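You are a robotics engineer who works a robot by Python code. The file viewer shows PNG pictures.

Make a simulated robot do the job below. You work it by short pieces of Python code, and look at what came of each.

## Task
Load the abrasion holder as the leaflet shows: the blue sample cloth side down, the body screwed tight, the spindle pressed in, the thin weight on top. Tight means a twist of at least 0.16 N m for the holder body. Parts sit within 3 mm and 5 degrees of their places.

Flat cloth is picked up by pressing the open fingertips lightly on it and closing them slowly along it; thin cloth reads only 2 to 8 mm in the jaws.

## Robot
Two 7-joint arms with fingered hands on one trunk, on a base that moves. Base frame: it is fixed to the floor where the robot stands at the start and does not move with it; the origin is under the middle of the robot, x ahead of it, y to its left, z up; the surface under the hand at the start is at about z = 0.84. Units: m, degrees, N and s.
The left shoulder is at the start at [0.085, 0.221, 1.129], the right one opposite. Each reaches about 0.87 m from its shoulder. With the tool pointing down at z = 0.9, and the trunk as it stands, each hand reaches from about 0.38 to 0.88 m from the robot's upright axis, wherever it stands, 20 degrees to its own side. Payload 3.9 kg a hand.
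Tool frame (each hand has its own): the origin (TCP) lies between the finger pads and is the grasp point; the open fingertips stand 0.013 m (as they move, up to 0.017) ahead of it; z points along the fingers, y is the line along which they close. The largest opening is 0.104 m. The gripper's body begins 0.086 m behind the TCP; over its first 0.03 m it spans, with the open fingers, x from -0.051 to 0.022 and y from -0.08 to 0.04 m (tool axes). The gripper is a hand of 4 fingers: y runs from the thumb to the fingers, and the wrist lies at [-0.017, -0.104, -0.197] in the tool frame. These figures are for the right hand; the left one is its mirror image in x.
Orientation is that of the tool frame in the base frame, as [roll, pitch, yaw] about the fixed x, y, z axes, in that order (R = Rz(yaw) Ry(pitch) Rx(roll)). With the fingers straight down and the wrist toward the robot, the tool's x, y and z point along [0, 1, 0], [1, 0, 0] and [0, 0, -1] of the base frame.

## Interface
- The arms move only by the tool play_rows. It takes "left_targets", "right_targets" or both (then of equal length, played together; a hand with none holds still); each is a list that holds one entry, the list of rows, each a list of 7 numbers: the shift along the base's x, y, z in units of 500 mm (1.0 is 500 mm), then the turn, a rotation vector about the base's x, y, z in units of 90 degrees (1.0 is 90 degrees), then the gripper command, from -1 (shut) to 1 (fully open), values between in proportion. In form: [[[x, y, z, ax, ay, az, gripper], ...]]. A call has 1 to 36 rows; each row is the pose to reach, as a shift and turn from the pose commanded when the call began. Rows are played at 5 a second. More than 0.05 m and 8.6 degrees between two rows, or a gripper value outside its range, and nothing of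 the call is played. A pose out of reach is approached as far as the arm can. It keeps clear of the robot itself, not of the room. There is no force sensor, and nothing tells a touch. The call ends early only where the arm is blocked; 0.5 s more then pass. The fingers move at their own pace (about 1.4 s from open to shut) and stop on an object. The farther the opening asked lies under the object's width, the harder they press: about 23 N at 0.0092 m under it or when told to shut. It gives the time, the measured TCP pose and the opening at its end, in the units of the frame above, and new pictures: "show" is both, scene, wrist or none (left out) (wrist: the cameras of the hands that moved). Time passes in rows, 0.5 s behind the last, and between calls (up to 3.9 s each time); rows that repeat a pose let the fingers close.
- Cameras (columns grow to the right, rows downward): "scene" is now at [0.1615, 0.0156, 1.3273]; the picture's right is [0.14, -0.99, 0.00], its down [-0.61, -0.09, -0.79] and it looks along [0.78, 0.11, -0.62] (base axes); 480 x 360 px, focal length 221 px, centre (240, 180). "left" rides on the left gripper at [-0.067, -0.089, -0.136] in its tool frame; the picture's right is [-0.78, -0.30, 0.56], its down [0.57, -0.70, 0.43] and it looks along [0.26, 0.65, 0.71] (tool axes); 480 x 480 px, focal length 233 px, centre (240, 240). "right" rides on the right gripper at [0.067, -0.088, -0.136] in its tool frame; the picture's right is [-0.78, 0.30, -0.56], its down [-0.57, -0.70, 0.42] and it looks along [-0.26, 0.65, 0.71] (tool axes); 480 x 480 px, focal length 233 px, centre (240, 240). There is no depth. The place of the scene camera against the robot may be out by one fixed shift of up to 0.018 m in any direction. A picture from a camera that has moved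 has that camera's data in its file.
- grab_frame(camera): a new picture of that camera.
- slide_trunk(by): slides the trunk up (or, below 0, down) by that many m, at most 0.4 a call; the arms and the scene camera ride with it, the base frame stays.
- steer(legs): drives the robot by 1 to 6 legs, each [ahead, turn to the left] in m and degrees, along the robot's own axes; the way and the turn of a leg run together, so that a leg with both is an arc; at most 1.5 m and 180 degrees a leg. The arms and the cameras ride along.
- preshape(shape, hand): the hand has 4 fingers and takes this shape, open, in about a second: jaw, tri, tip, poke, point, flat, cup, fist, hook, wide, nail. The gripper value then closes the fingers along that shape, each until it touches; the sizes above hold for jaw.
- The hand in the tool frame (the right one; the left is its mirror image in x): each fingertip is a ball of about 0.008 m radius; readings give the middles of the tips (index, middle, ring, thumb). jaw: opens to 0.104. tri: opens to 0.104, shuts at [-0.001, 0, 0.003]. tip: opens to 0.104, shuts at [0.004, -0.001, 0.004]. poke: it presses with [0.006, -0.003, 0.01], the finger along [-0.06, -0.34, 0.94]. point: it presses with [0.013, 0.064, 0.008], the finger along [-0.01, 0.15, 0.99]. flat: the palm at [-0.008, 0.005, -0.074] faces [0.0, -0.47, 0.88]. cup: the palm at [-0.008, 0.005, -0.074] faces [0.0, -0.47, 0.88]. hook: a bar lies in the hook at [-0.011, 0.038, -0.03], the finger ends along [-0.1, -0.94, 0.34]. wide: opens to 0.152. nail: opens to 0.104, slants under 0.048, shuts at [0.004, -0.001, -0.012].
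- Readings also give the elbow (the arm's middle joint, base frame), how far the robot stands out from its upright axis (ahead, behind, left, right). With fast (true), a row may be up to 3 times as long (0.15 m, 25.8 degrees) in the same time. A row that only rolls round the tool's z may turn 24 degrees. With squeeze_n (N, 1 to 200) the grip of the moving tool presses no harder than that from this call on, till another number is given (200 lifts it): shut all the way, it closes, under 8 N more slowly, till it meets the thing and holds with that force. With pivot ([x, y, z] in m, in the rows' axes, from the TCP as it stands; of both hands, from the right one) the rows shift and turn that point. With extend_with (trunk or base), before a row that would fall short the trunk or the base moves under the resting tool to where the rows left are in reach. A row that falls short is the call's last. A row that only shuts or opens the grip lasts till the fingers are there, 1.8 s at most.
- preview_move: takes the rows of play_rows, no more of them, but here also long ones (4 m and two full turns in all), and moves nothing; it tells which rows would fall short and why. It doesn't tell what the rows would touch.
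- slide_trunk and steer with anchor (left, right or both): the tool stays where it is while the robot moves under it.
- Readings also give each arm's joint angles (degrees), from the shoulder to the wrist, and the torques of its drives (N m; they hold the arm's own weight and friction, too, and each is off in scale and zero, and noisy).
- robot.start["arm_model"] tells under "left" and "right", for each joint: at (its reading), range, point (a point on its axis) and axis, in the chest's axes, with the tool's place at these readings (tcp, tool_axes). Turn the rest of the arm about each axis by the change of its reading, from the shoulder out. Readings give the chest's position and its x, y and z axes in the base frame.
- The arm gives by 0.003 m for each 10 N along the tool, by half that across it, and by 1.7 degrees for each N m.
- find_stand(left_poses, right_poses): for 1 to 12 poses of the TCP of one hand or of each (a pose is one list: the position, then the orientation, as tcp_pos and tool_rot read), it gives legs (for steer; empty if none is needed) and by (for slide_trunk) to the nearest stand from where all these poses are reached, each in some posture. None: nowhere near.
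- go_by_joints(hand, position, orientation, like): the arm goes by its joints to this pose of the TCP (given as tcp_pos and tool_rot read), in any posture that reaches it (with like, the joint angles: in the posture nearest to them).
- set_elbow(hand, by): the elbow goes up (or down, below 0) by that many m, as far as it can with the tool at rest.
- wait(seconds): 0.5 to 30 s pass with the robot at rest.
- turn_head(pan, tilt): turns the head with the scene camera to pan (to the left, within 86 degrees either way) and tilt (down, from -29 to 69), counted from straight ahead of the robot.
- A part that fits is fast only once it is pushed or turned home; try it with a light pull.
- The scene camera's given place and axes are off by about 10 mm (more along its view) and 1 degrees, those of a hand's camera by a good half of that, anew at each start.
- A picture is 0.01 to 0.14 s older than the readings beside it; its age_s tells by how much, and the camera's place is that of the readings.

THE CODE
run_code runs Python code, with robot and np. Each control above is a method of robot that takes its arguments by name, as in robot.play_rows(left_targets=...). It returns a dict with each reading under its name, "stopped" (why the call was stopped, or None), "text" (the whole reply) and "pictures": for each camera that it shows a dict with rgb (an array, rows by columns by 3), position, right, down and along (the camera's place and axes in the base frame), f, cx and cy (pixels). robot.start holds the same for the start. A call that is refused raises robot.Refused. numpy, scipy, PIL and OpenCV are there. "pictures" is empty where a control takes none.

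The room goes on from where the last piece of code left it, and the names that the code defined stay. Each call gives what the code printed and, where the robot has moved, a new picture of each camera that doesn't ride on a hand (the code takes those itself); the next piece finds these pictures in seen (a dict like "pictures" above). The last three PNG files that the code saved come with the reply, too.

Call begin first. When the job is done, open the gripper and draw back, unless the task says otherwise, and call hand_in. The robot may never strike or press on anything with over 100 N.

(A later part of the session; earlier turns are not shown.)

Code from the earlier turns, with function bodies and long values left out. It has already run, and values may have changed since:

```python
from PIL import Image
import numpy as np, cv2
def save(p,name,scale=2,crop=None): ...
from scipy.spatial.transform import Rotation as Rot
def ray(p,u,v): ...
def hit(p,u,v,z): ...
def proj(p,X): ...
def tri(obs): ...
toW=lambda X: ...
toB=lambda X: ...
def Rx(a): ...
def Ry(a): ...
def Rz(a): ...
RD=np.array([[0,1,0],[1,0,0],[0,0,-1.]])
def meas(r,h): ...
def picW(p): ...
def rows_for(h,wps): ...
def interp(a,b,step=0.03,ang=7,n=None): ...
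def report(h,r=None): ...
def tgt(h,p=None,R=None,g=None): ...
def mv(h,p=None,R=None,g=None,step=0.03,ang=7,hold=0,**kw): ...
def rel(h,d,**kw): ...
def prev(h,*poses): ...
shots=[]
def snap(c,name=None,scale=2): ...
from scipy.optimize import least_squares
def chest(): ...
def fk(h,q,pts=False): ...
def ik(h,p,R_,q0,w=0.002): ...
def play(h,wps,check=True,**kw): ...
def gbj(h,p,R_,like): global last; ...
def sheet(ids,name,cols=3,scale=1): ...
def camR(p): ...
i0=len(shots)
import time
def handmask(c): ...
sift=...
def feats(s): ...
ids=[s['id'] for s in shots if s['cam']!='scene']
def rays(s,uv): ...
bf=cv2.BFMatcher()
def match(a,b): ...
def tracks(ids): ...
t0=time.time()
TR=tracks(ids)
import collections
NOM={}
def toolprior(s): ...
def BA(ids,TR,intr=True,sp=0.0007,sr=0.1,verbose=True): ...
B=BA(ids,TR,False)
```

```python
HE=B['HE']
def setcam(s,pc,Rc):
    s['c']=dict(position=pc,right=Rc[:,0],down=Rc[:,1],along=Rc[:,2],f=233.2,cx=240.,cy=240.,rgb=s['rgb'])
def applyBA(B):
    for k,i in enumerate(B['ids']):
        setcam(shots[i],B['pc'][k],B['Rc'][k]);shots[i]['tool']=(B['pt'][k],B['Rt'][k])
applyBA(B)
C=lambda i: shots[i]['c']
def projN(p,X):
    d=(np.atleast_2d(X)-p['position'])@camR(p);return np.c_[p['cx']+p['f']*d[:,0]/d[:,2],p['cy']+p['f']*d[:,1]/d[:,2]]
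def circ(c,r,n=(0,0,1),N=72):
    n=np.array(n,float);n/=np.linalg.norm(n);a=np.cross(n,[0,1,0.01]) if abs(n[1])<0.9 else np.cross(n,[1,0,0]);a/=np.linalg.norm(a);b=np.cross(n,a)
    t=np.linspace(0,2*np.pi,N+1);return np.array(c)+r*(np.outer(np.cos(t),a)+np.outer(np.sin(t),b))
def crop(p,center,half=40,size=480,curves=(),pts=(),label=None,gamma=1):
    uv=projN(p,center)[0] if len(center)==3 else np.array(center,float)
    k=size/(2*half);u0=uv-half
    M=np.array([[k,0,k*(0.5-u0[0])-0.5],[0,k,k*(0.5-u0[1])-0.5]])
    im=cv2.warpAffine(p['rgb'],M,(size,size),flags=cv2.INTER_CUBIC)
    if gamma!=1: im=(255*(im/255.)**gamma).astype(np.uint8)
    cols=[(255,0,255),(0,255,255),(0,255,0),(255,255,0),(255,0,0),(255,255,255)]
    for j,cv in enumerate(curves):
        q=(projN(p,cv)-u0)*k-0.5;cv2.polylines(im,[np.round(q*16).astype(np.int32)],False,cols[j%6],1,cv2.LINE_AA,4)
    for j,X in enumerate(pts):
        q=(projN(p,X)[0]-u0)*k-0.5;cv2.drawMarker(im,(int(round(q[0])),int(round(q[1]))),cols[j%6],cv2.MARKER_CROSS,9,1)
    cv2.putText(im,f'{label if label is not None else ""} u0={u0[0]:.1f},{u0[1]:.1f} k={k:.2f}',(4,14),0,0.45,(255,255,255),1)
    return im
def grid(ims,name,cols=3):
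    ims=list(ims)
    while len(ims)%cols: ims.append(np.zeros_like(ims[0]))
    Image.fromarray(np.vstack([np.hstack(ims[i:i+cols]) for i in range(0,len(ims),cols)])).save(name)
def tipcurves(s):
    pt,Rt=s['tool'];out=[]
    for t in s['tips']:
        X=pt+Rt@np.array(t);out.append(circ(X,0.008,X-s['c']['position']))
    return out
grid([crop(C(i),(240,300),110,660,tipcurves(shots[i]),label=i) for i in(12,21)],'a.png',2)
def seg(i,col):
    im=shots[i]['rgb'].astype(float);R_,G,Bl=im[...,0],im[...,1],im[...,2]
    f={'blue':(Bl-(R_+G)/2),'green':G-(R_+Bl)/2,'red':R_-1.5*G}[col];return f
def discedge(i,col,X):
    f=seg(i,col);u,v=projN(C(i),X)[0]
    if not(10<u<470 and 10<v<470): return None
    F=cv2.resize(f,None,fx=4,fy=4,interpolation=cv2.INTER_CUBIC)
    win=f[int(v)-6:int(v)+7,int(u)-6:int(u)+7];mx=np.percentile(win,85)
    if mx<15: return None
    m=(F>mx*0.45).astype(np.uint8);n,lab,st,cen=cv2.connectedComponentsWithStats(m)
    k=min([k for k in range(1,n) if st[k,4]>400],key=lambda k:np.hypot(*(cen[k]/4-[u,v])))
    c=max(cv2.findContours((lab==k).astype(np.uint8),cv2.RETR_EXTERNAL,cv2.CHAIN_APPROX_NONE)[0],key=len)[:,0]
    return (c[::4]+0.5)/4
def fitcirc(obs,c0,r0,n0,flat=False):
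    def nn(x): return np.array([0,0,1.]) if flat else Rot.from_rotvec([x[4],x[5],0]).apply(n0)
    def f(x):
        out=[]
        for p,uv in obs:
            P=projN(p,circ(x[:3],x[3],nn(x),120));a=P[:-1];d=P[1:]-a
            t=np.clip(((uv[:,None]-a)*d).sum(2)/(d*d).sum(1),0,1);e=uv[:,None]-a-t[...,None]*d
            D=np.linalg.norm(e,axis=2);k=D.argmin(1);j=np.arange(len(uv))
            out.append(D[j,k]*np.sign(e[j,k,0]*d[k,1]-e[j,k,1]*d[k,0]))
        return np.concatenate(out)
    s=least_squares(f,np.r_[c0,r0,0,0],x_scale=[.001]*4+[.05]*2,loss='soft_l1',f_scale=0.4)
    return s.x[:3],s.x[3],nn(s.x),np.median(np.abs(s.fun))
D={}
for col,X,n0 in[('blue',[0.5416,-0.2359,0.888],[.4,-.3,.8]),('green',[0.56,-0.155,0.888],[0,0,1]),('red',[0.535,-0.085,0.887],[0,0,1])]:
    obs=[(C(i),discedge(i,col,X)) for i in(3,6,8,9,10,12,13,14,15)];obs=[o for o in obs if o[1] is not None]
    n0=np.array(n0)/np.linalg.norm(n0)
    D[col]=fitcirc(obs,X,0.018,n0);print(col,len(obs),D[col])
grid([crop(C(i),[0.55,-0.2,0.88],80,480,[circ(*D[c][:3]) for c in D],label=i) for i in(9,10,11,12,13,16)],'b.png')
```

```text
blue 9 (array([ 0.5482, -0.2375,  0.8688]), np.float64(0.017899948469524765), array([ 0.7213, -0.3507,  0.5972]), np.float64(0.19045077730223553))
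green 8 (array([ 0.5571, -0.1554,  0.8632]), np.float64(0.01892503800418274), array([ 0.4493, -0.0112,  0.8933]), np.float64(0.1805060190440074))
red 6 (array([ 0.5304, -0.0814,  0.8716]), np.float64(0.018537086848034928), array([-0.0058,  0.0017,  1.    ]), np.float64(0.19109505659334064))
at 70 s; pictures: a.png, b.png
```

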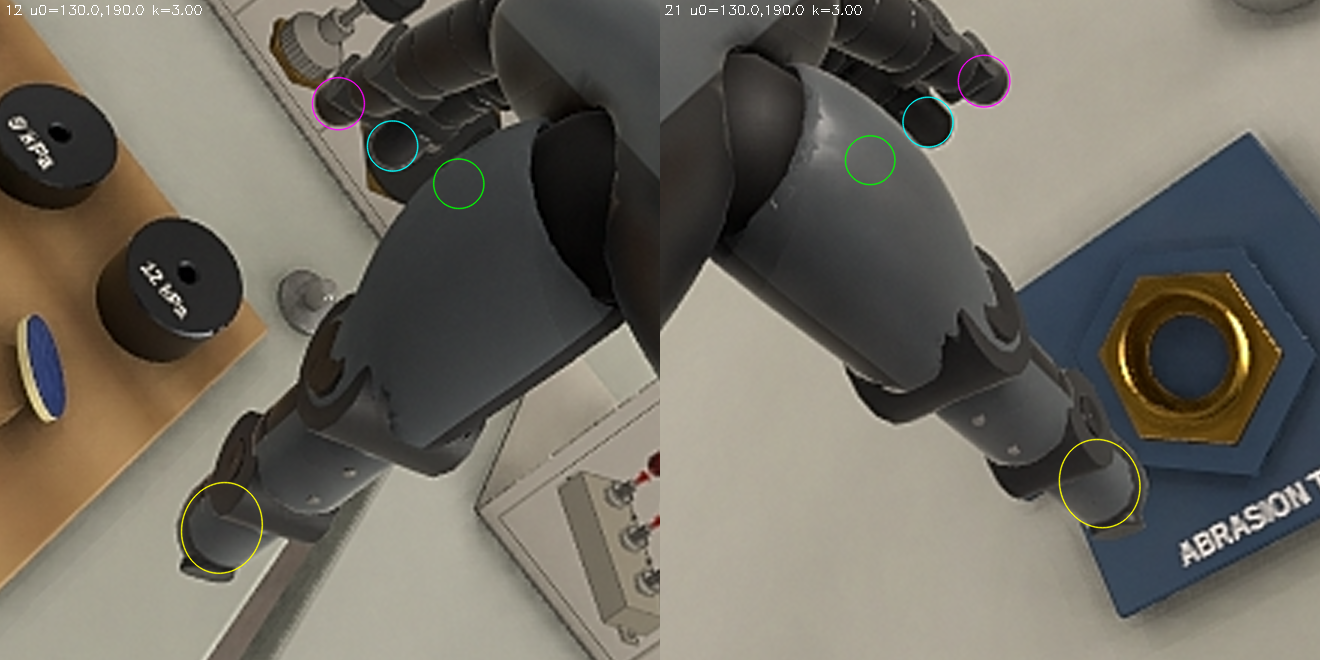

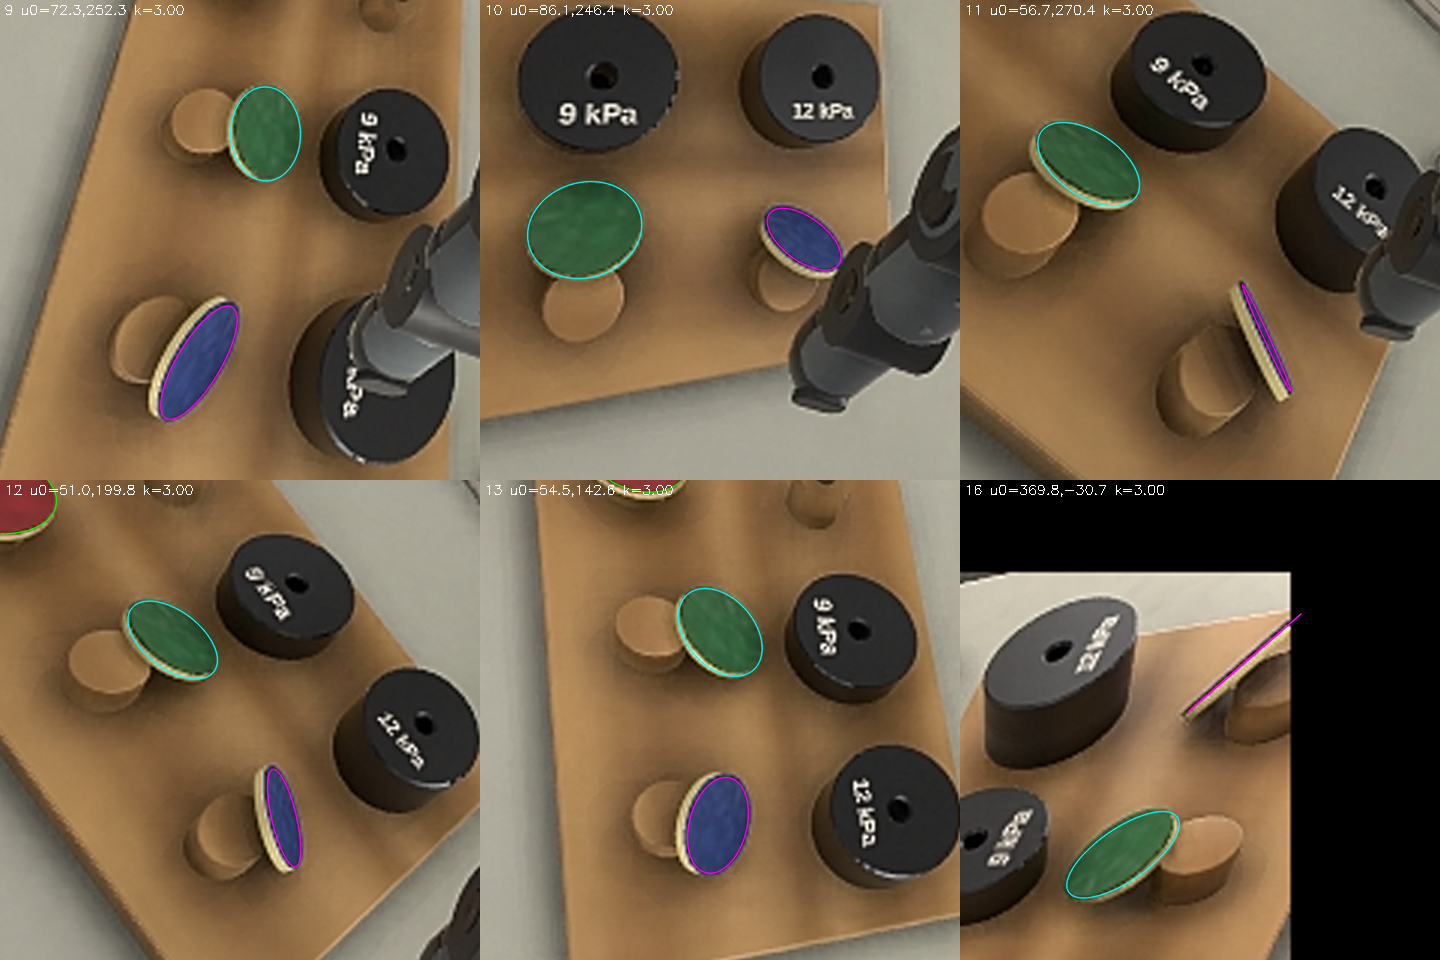

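```python
grid([crop(C(i),[0.55,0.135,0.862],45,540,label=i,gamma=0.8) for i in(4,16,17,20,21,8)],'a.png')
grid([crop(C(i),[0.685,0.03,0.862],36,432,label=i) for i in(5,8,11,12,18,19,20,21)],'b.png',4)
grid([crop(C(i),[0.608,-0.082,0.90],54,432,label=i) for i in(3,5,8,11,12,13,16,18)],'c.png',4)
```

```text
at 70 s; pictures: a.png, b.png, c.png
```

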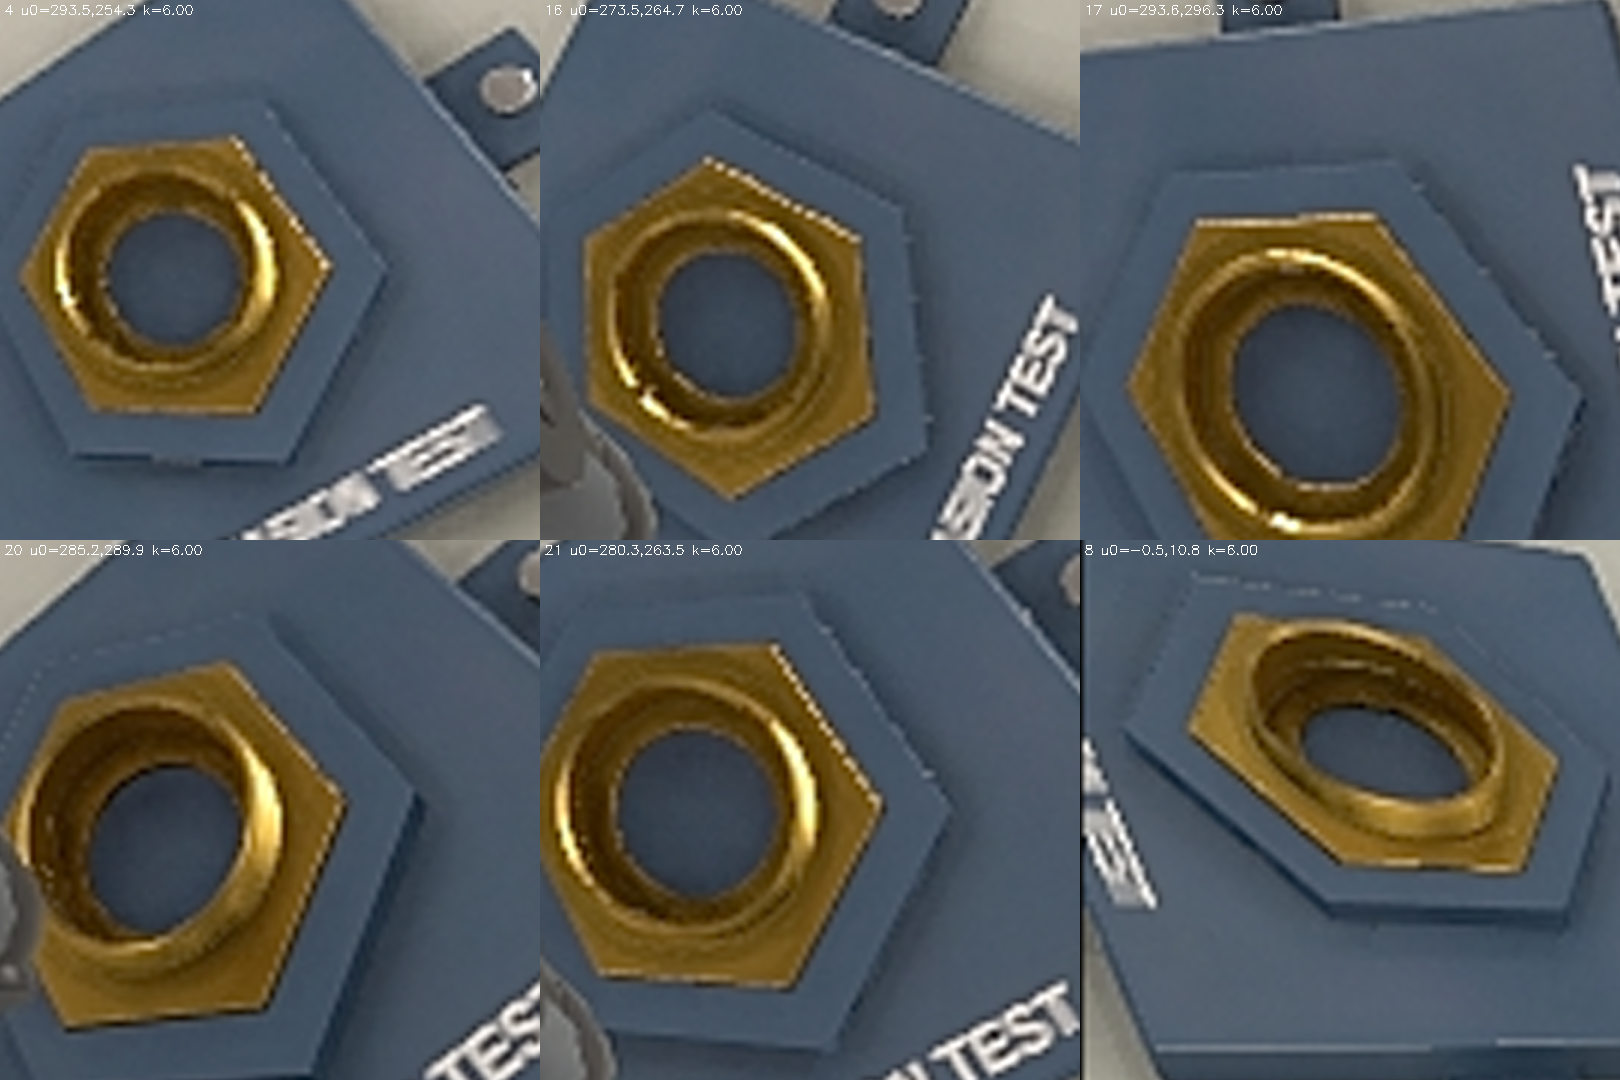

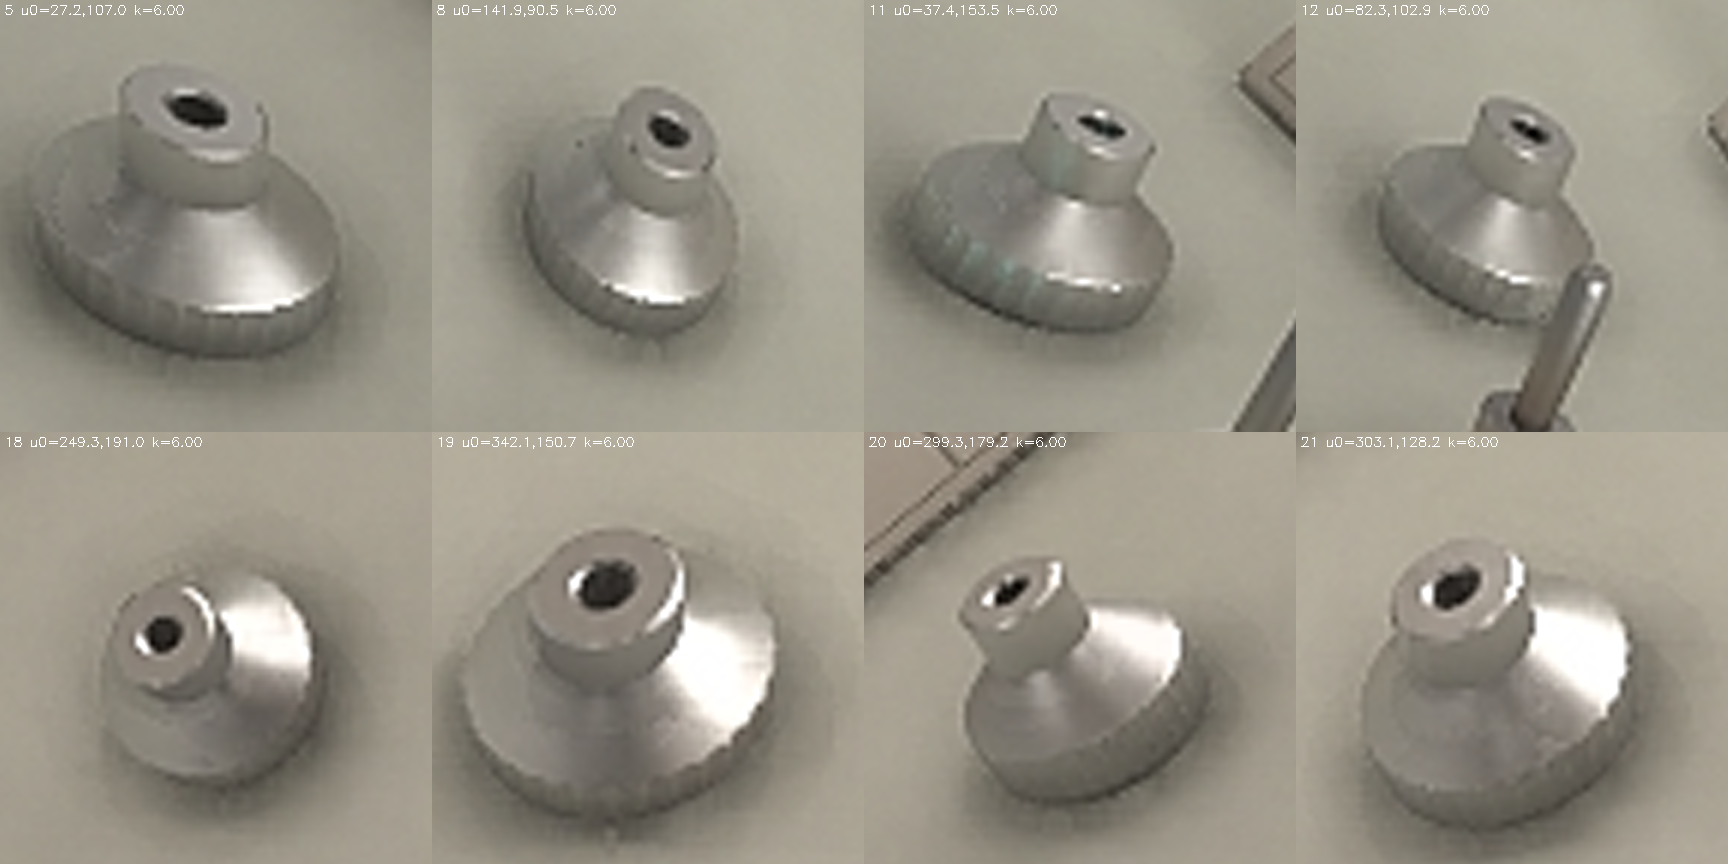

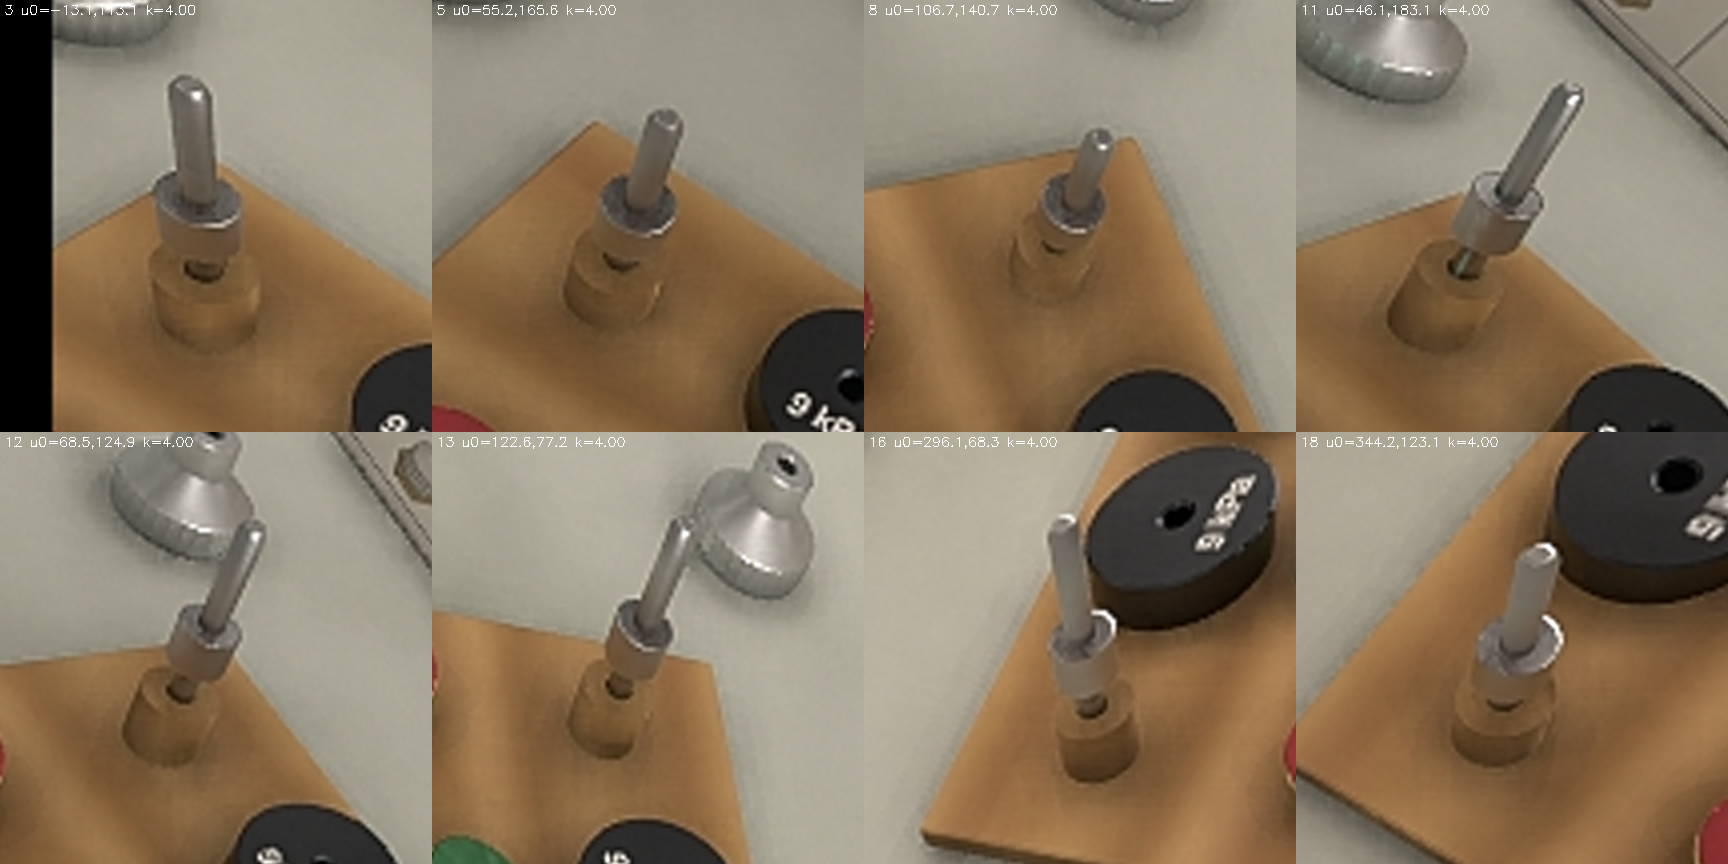

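```python
def cp(i,center,half,size,x,y):
    u0=projN(C(i),center)[0]-half;k=size/(2*half);return (C(i),u0[0]+(x%size+.5)/k,u0[1]+(y%size+.5)/k)
c=[0.55,0.135,0.862];f_=lambda i,x,y:cp(i,c,45,540,x,y)
corn=[[(4,236,135),(16,860,238),(17,1511,397),(20,229,660),(21,776,642)],
[(4,332,265),(16,875,413),(20,346,802),(21,884,801),(8,1340,866)],
[(4,254,413),(16,733,500),(20,268,1008),(21,793,988),(8,1189,735)],
[(4,91,408),(16,588,399),(20,69,1028),(21,601,973),(8,1236,616)],
[(4,20,277),(16,585,240),(17,1127,388)],
[(4,87,151),(16,708,158),(17,1198,220),(20,64,702),(21,596,653)]]
corn[0]=[(4,236,135),(16,860,238),(20,229,660),(21,776,642),(8,1523,871)]
corn[5]=[(4,87,151),(16,708,158),(17,1198,220),(20,64,702),(21,596,653),(8,1559,764)]
HX=[]
for k in corn:
    X,res=tri([f_(*o) for o in k]);HX.append(X);print(X,np.abs(res).max())
HX=np.array(HX);NUT=HX.mean(0);print('nut',NUT,np.linalg.norm(HX-NUT,axis=1))
c=[0.685,0.03,0.862]
BODY,res=tri([cp(i,c,36,432,x,y) for i,x,y in[(5,196,110),(8,668,132),(11,1101,125),(12,1528,130),(18,162,634),(19,606,585),(20,1010,591),(21,1457,588)]]);print('body',BODY,res)
c=[0.608,-0.082,0.90]
SP,res=tri([cp(i,c,54,432,x,y) for i,x,y in[(3,186,83),(5,667,119),(8,1101,137),(11,1573,89),(12,253,526),(13,683,524),(16,1064,521),(18,1542,553)]]);print('sp top',SP,res)
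SPB,res=tri([cp(i,c,54,432,x,y) for i,x,y in[(3,204,267),(11,1465,267),(12,181,690),(13,620,686),(16,1091,705)]]);print('sp hole',SPB,res)
c=[0.55,-0.2,0.88]
W9,res=tri([cp(i,c,80,480,x,y) for i,x,y in[(9,397,150),(10,602,76),(11,1203,66),(12,296,584),(13,859,631)]]);print('w9',W9,res)
W12,res=tri([cp(i,c,80,480,x,y) for i,x,y in[(10,823,76),(11,1375,187),(12,423,724),(13,899,809),(16,1058,652)]]);print('w12',W12,res)
PB,res=tri([cp(i,c,80,480,x,y) for i,x,y in[(9,203,121),(10,584,305),(11,1030,212),(12,106,661),(13,648,626),(16,1204,845)]]);print('green post',PB,res)
pts=[(5,97,196),(8,190,175),(12,124,178),(13,194,134)]
def Z(c,z): return np.array([c[0],c[1],z])
nutc=lambda:[circ(Z(NUT,NUT[2]+0.007),0.020),circ(Z(NUT,NUT[2]-0.005),0.0143),circ(NUT,0.023)]
grid([crop(C(i),NUT,45,540,nutc(),label=i,gamma=0.8) for i in(4,16,17,20,21,8)],'a.png')
bodyc=lambda:[circ(BODY,0.011),circ(Z(BODY,0.841),0.025),circ(Z(BODY,0.852),0.025),circ(Z(BODY,BODY[2]-0.012),0.011)]
grid([crop(C(i),Z(BODY,0.862),36,432,bodyc(),label=i) for i in(5,8,11,12,18,19,20,21)],'b.png',4)
grid([crop(C(i),[0.685,-0.285,0.85],27,432,label=i) for i in(3,9,10,14,15,16,18,17)],'c.png',4)
```

```text
[0.5677 0.1237 0.8676] 18.7
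[0.5418 0.1306 0.8596] 23.4
[0.5326 0.1601 0.8546] 18.1
[0.5503 0.1806 0.8611] 18.8
[0.5589 0.1556 0.933 ] 15.4
[0.579  0.1399 0.8795] 11.4
nut [0.5551 0.1484 0.8759] [0.0289 0.0276 0.033  0.0357 0.0577 0.0257]
body [0.686  0.0356 0.8858] [array([-0.1,  0. ]), array([-0.2, -0.2]), array([0.2, 0.1]), array([0.3, 0.1]), array([0.2, 0. ]), array([0.1, 0.3]), array([-0.1,  0. ]), array([-0.3, -0.1])]
sp top [ 0.6049 -0.0801  0.9487] [array([0.5, 0.2]), array([-0.1, -0.1]), array([-0.4, -0.1]), array([0., 0.]), array([0.6, 0.1]), array([ 0.7, -0.2]), array([0.3, 0.1]), array([0.5, 0.8])]
sp hole [ 0.6056 -0.0796  0.8766] [array([-0.2, -0.3]), array([ 0.2, -0.2]), array([0.3, 0.3]), array([-0. , -0.1]), array([0.4, 0.3])]
w9 [ 0.6122 -0.1549  0.8713] [array([-0.3,  0.1]), array([-0.1, -0.2]), array([ 0.2, -0.2]), array([0.1, 0.3]), array([-0.1, -0.2])]
w12 [ 0.6136 -0.2399  0.8823] [array([-0.5,  0.1]), array([ 0., -0.]), array([0.6, 0.1]), array([ 0.1, -0.1]), array([ 0.3, -0. ])]
green post [ 0.5305 -0.1565  0.8671] [array([-0. , -0.4]), array([-0.4,  0.4]), array([-0.1,  0.3]), array([0.8, 0.5]), array([ 0.5, -0.2]), array([ 0.2, -0.1])]
at 70 s; pictures: a.png, b.png, c.png
```

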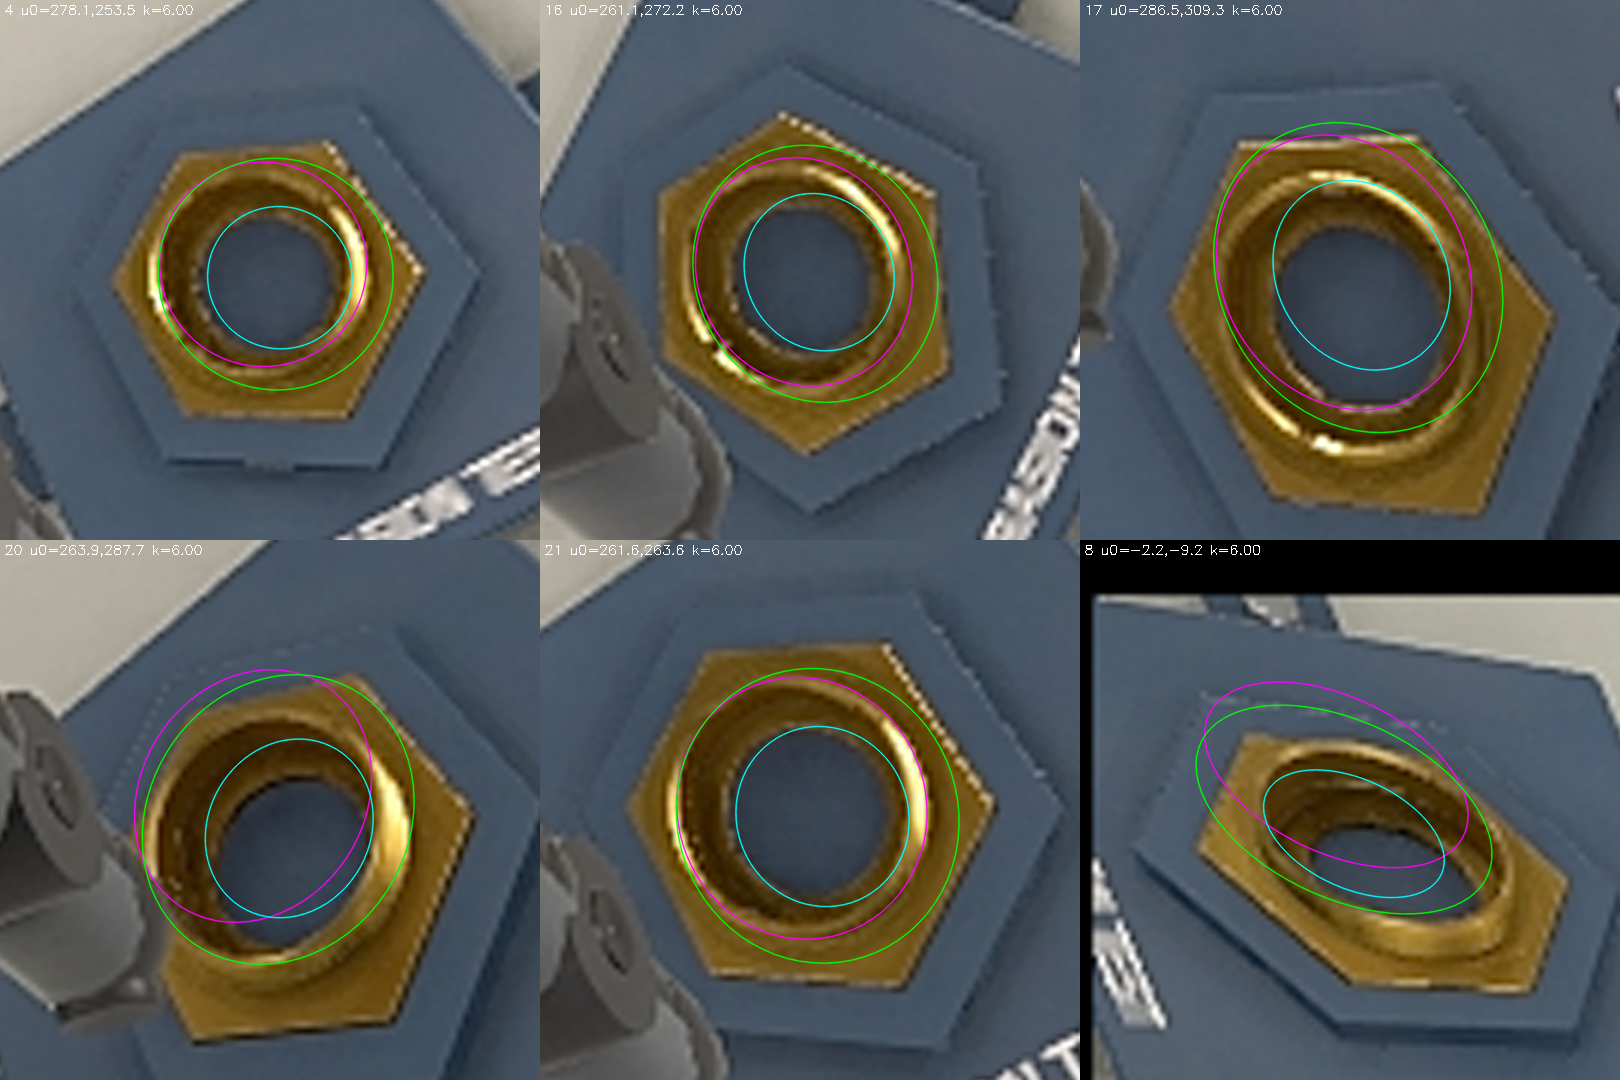

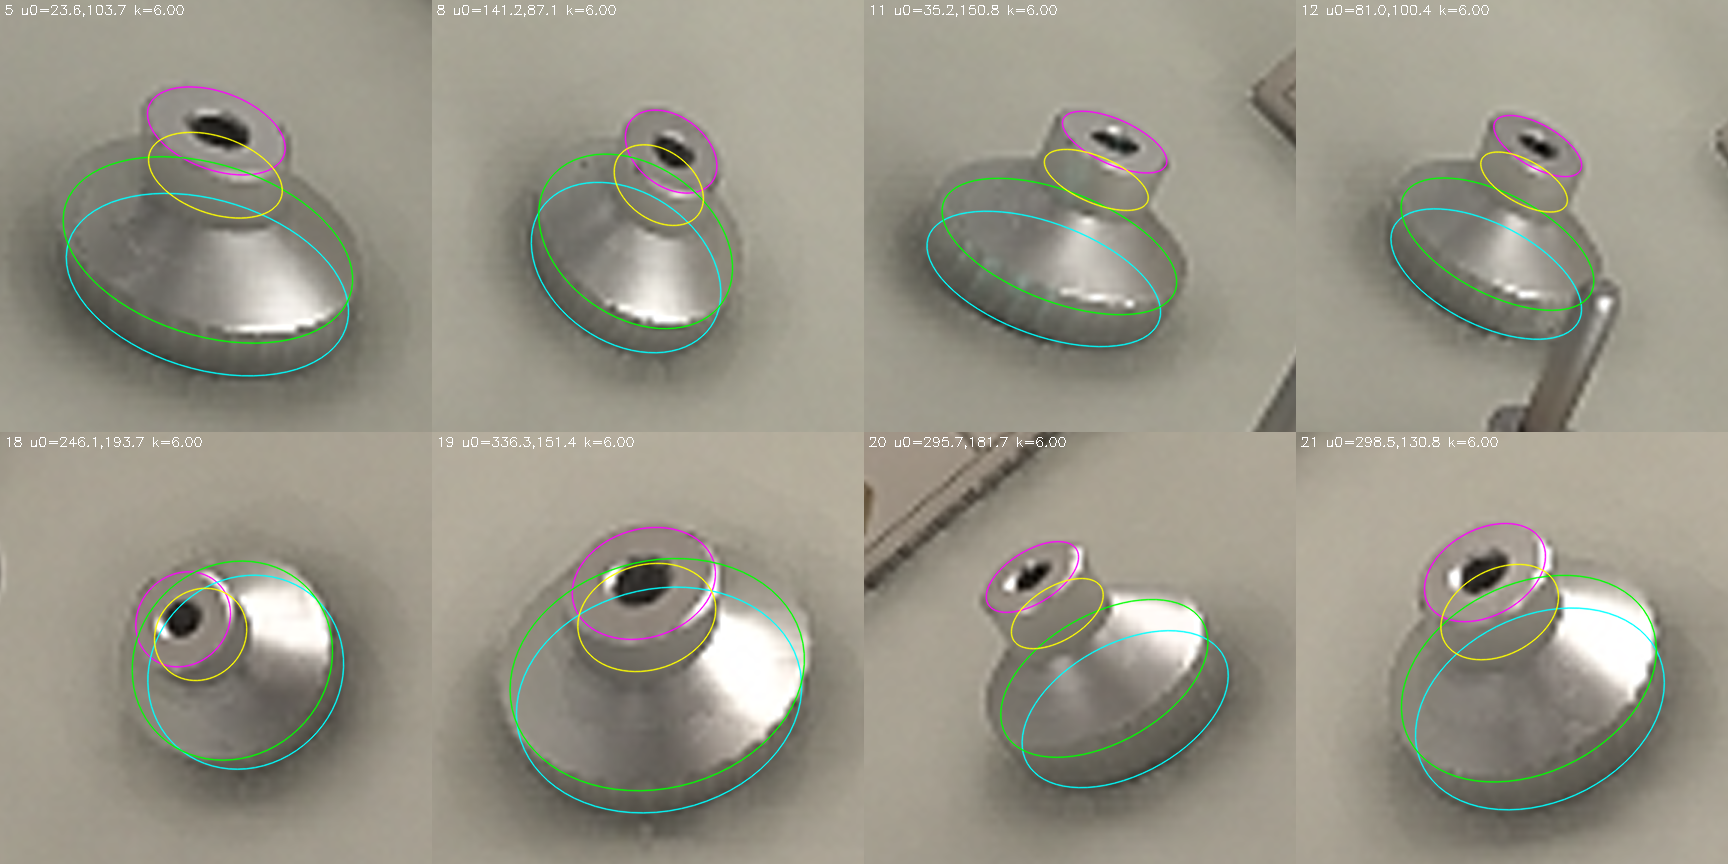

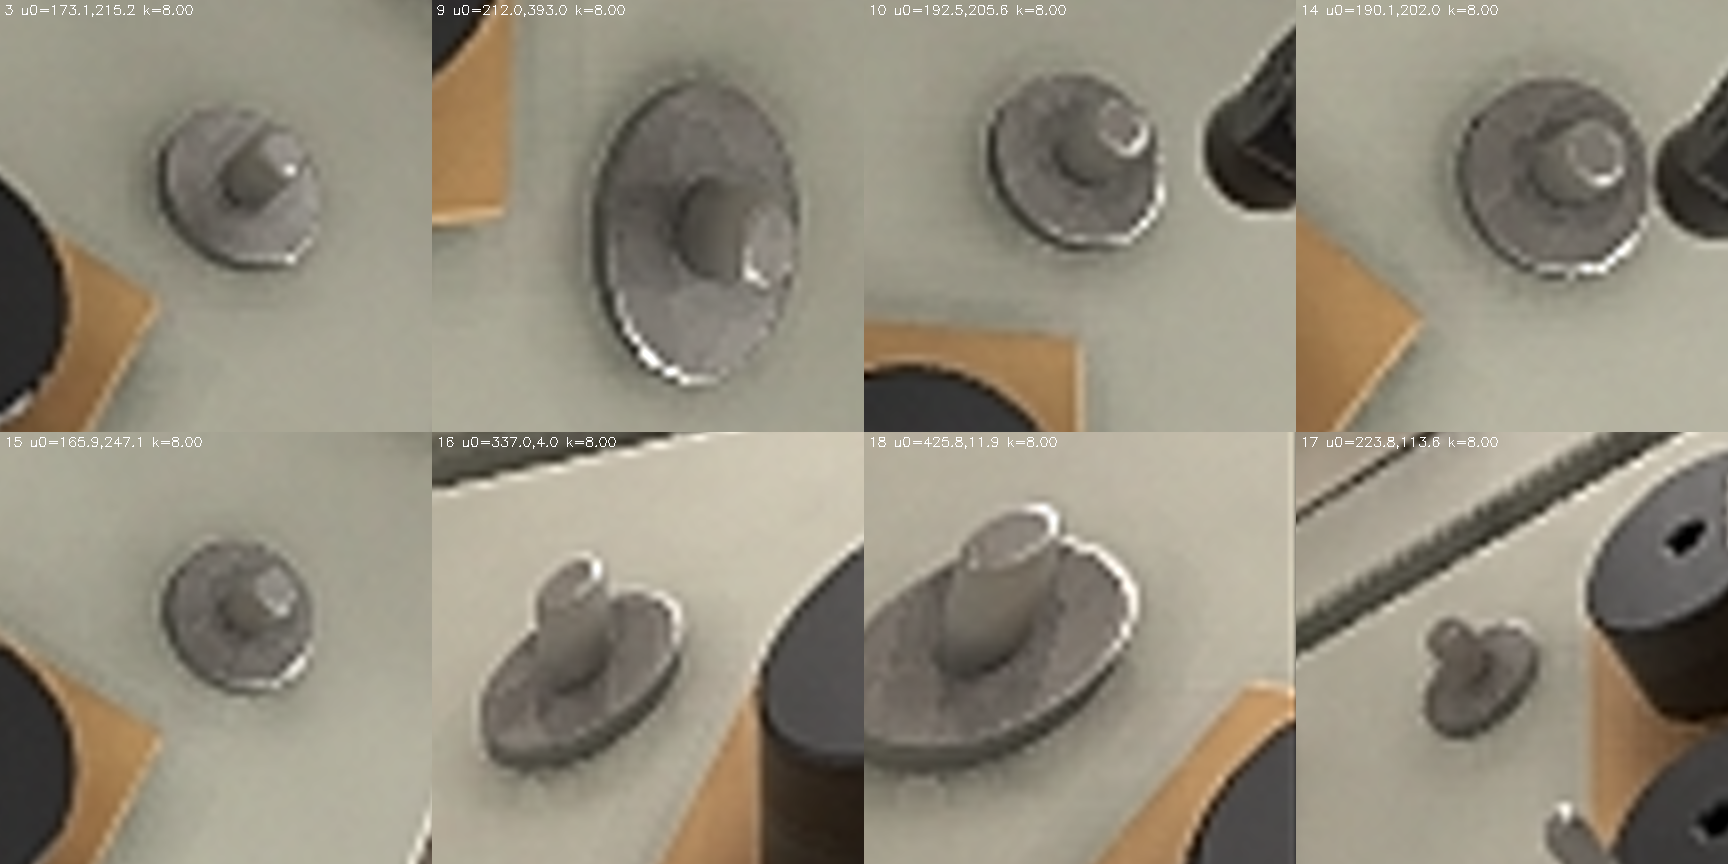

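```python
c=[0.55,0.135,0.862]
obs=[cp(i,c,45,540,x,y) for i,x,y in [(4,236,135),(4,332,265),(4,254,413),(4,91,408),(4,20,277),(4,87,151),(16,860,238),(16,875,413),(16,733,500),(16,588,399),(16,585,240),(16,708,158),(17,1511,397),(17,1127,388),(17,1198,220),(17,1375,213),(20,229,660),(20,346,802),(20,268,1008),(20,69,1028),(20,64,702),(21,776,642),(21,884,801),(21,793,988),(21,601,973),(21,596,653),(8,1523,871),(8,1340,866),(8,1189,735),(8,1236,616),(8,1559,764)]]
def hexa(x): 
    t=x[4]+np.arange(7)*np.pi/3;return x[:3]+x[3]*np.c_[np.cos(t),np.sin(t),0*t]
def f(x):
    o=[]
    for p,u,v in obs:
        e=projN(p,hexa(x))-[u,v];o.append(e[np.linalg.norm(e,axis=1).argmin()])
    return np.concatenate(o)
s=least_squares(f,[0.553,0.15,0.862,0.032,0],x_scale=[.001]*4+[.1]);print(s.x,np.abs(s.fun).max());HEXP=s.x;NUT=s.x[:3].copy()
c=[0.685,-0.285,0.85]
INS,res=tri([cp(i,c,27,432,x,y) for i,x,y in[(3,277,155),(9,768,243),(10,1123,126),(14,1596,152),(15,272,589),(16,578,577),(18,1010,537),(17,1446,634)]]);print('insert top',INS,res)
def snapcirc(ids,c0,r0,free=(0,1,2,3),n=(0,0,1),vis=None,rng=1.5,iters=4,cams=None):
    c0=np.array(c0,float);x=np.r_[c0,r0]
    for it in range(iters):
        O=[]
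        for p in (cams or [C(i) for i in ids]):
            im=cv2.GaussianBlur(p['rgb'].astype(np.float32),(0,0),0.6)
            X=circ(x[:3],x[3],n,60);P=projN(p,X);T=np.roll(P[:-1],-1,0)-np.roll(P[:-1],1,0);P=P[:-1];Nn=np.c_[T[:,1],-T[:,0]];Nn/=np.linalg.norm(Nn,axis=1,keepdims=True)
            ts=np.arange(-rng-.25,rng+.3,0.25);Q=P[:,None]+ts[None,:,None]*Nn[:,None]-0.5
            S=cv2.remap(im,Q[...,0].astype(np.float32),Q[...,1].astype(np.float32),cv2.INTER_CUBIC)
            G=np.linalg.norm(S[:,2:]-S[:,:-2],axis=2);k=G.argmax(1);ok=(G.max(1)>4)&(k>0)&(k<G.shape[1]-1)
            if vis=='near': ok&=((X[:-1]-x[:3])@(p['position']-x[:3])>0)
            if vis=='far': ok&=((X[:-1]-x[:3])@(p['position']-x[:3])<0)
            O.append((p,ok,Nn,P+ts[1:-1][k][:,None]*Nn))
        def f(y):
            z=x.copy();z[list(free)]=y;X=circ(z[:3],z[3],n,60)[:-1]
            return np.concatenate([((projN(p,X)-E)*Nn).sum(1)[ok] for p,ok,Nn,E in O])
        s=least_squares(f,x[list(free)],x_scale=0.001,loss='cauchy',f_scale=0.3);x[list(free)]=s.x
    print('circle',np.round(x,4),'n',len(s.fun),'mad',round(np.median(np.abs(s.fun)),2));return x
nv=(4,16,17,20,21,8)
a=snapcirc(nv,Z(NUT,NUT[2]-0.005),0.0143,vis='far',free=(2,3))
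b=snapcirc(nv,Z(NUT,NUT[2]+0.007),0.0205,vis='far',free=(2,3))
grid([crop(C(i),NUT,45,540,[circ(a[:3],a[3]),circ(b[:3],b[3]),hexa(HEXP),circ(NUT,0.0228)],label=i,gamma=0.8) for i in nv],'a.png')
iv=(3,9,10,14,15,16,18,17)
a=snapcirc(iv,Z(INS,0.845),0.0165)
grid([crop(C(i),[0.685,-0.285,0.85],27,432,[circ(a[:3],a[3]),circ(INS,0.006),circ(Z(INS,0.840),a[3])],label=i) for i in iv],'c.png',4)
wv=(3,5,8,9,10,11,12,13,14,16)
w9=snapcirc(wv,W9,0.027);w12=snapcirc(wv,W12,0.027)
```

```text
[0.5609 0.1535 0.859  0.0325 0.0241] 1.3040623098111723
insert top [ 0.6998 -0.2882  0.8621] [array([ 0.5, -0.4]), array([0.2, 0.2]), array([-0.6,  0.2]), array([-0.2,  0.3]), array([0.3, 0. ]), array([-0.5,  0.8]), array([0.9, 0.2]), array([-0.1, -0.2])]
circle [0.5609 0.1535 0.8562 0.014 ] n 169 mad 0.25
circle [0.5609 0.1535 0.8662 0.0194] n 174 mad 0.24
circle [ 0.7003 -0.2874  0.8452  0.0186] n 406 mad 0.26
circle [ 0.6119 -0.1549  0.8713  0.0279] n 560 mad 0.25
circle [ 0.6139 -0.2397  0.8825  0.0273] n 557 mad 0.25
at 70 s; pictures: a.png, c.png
```

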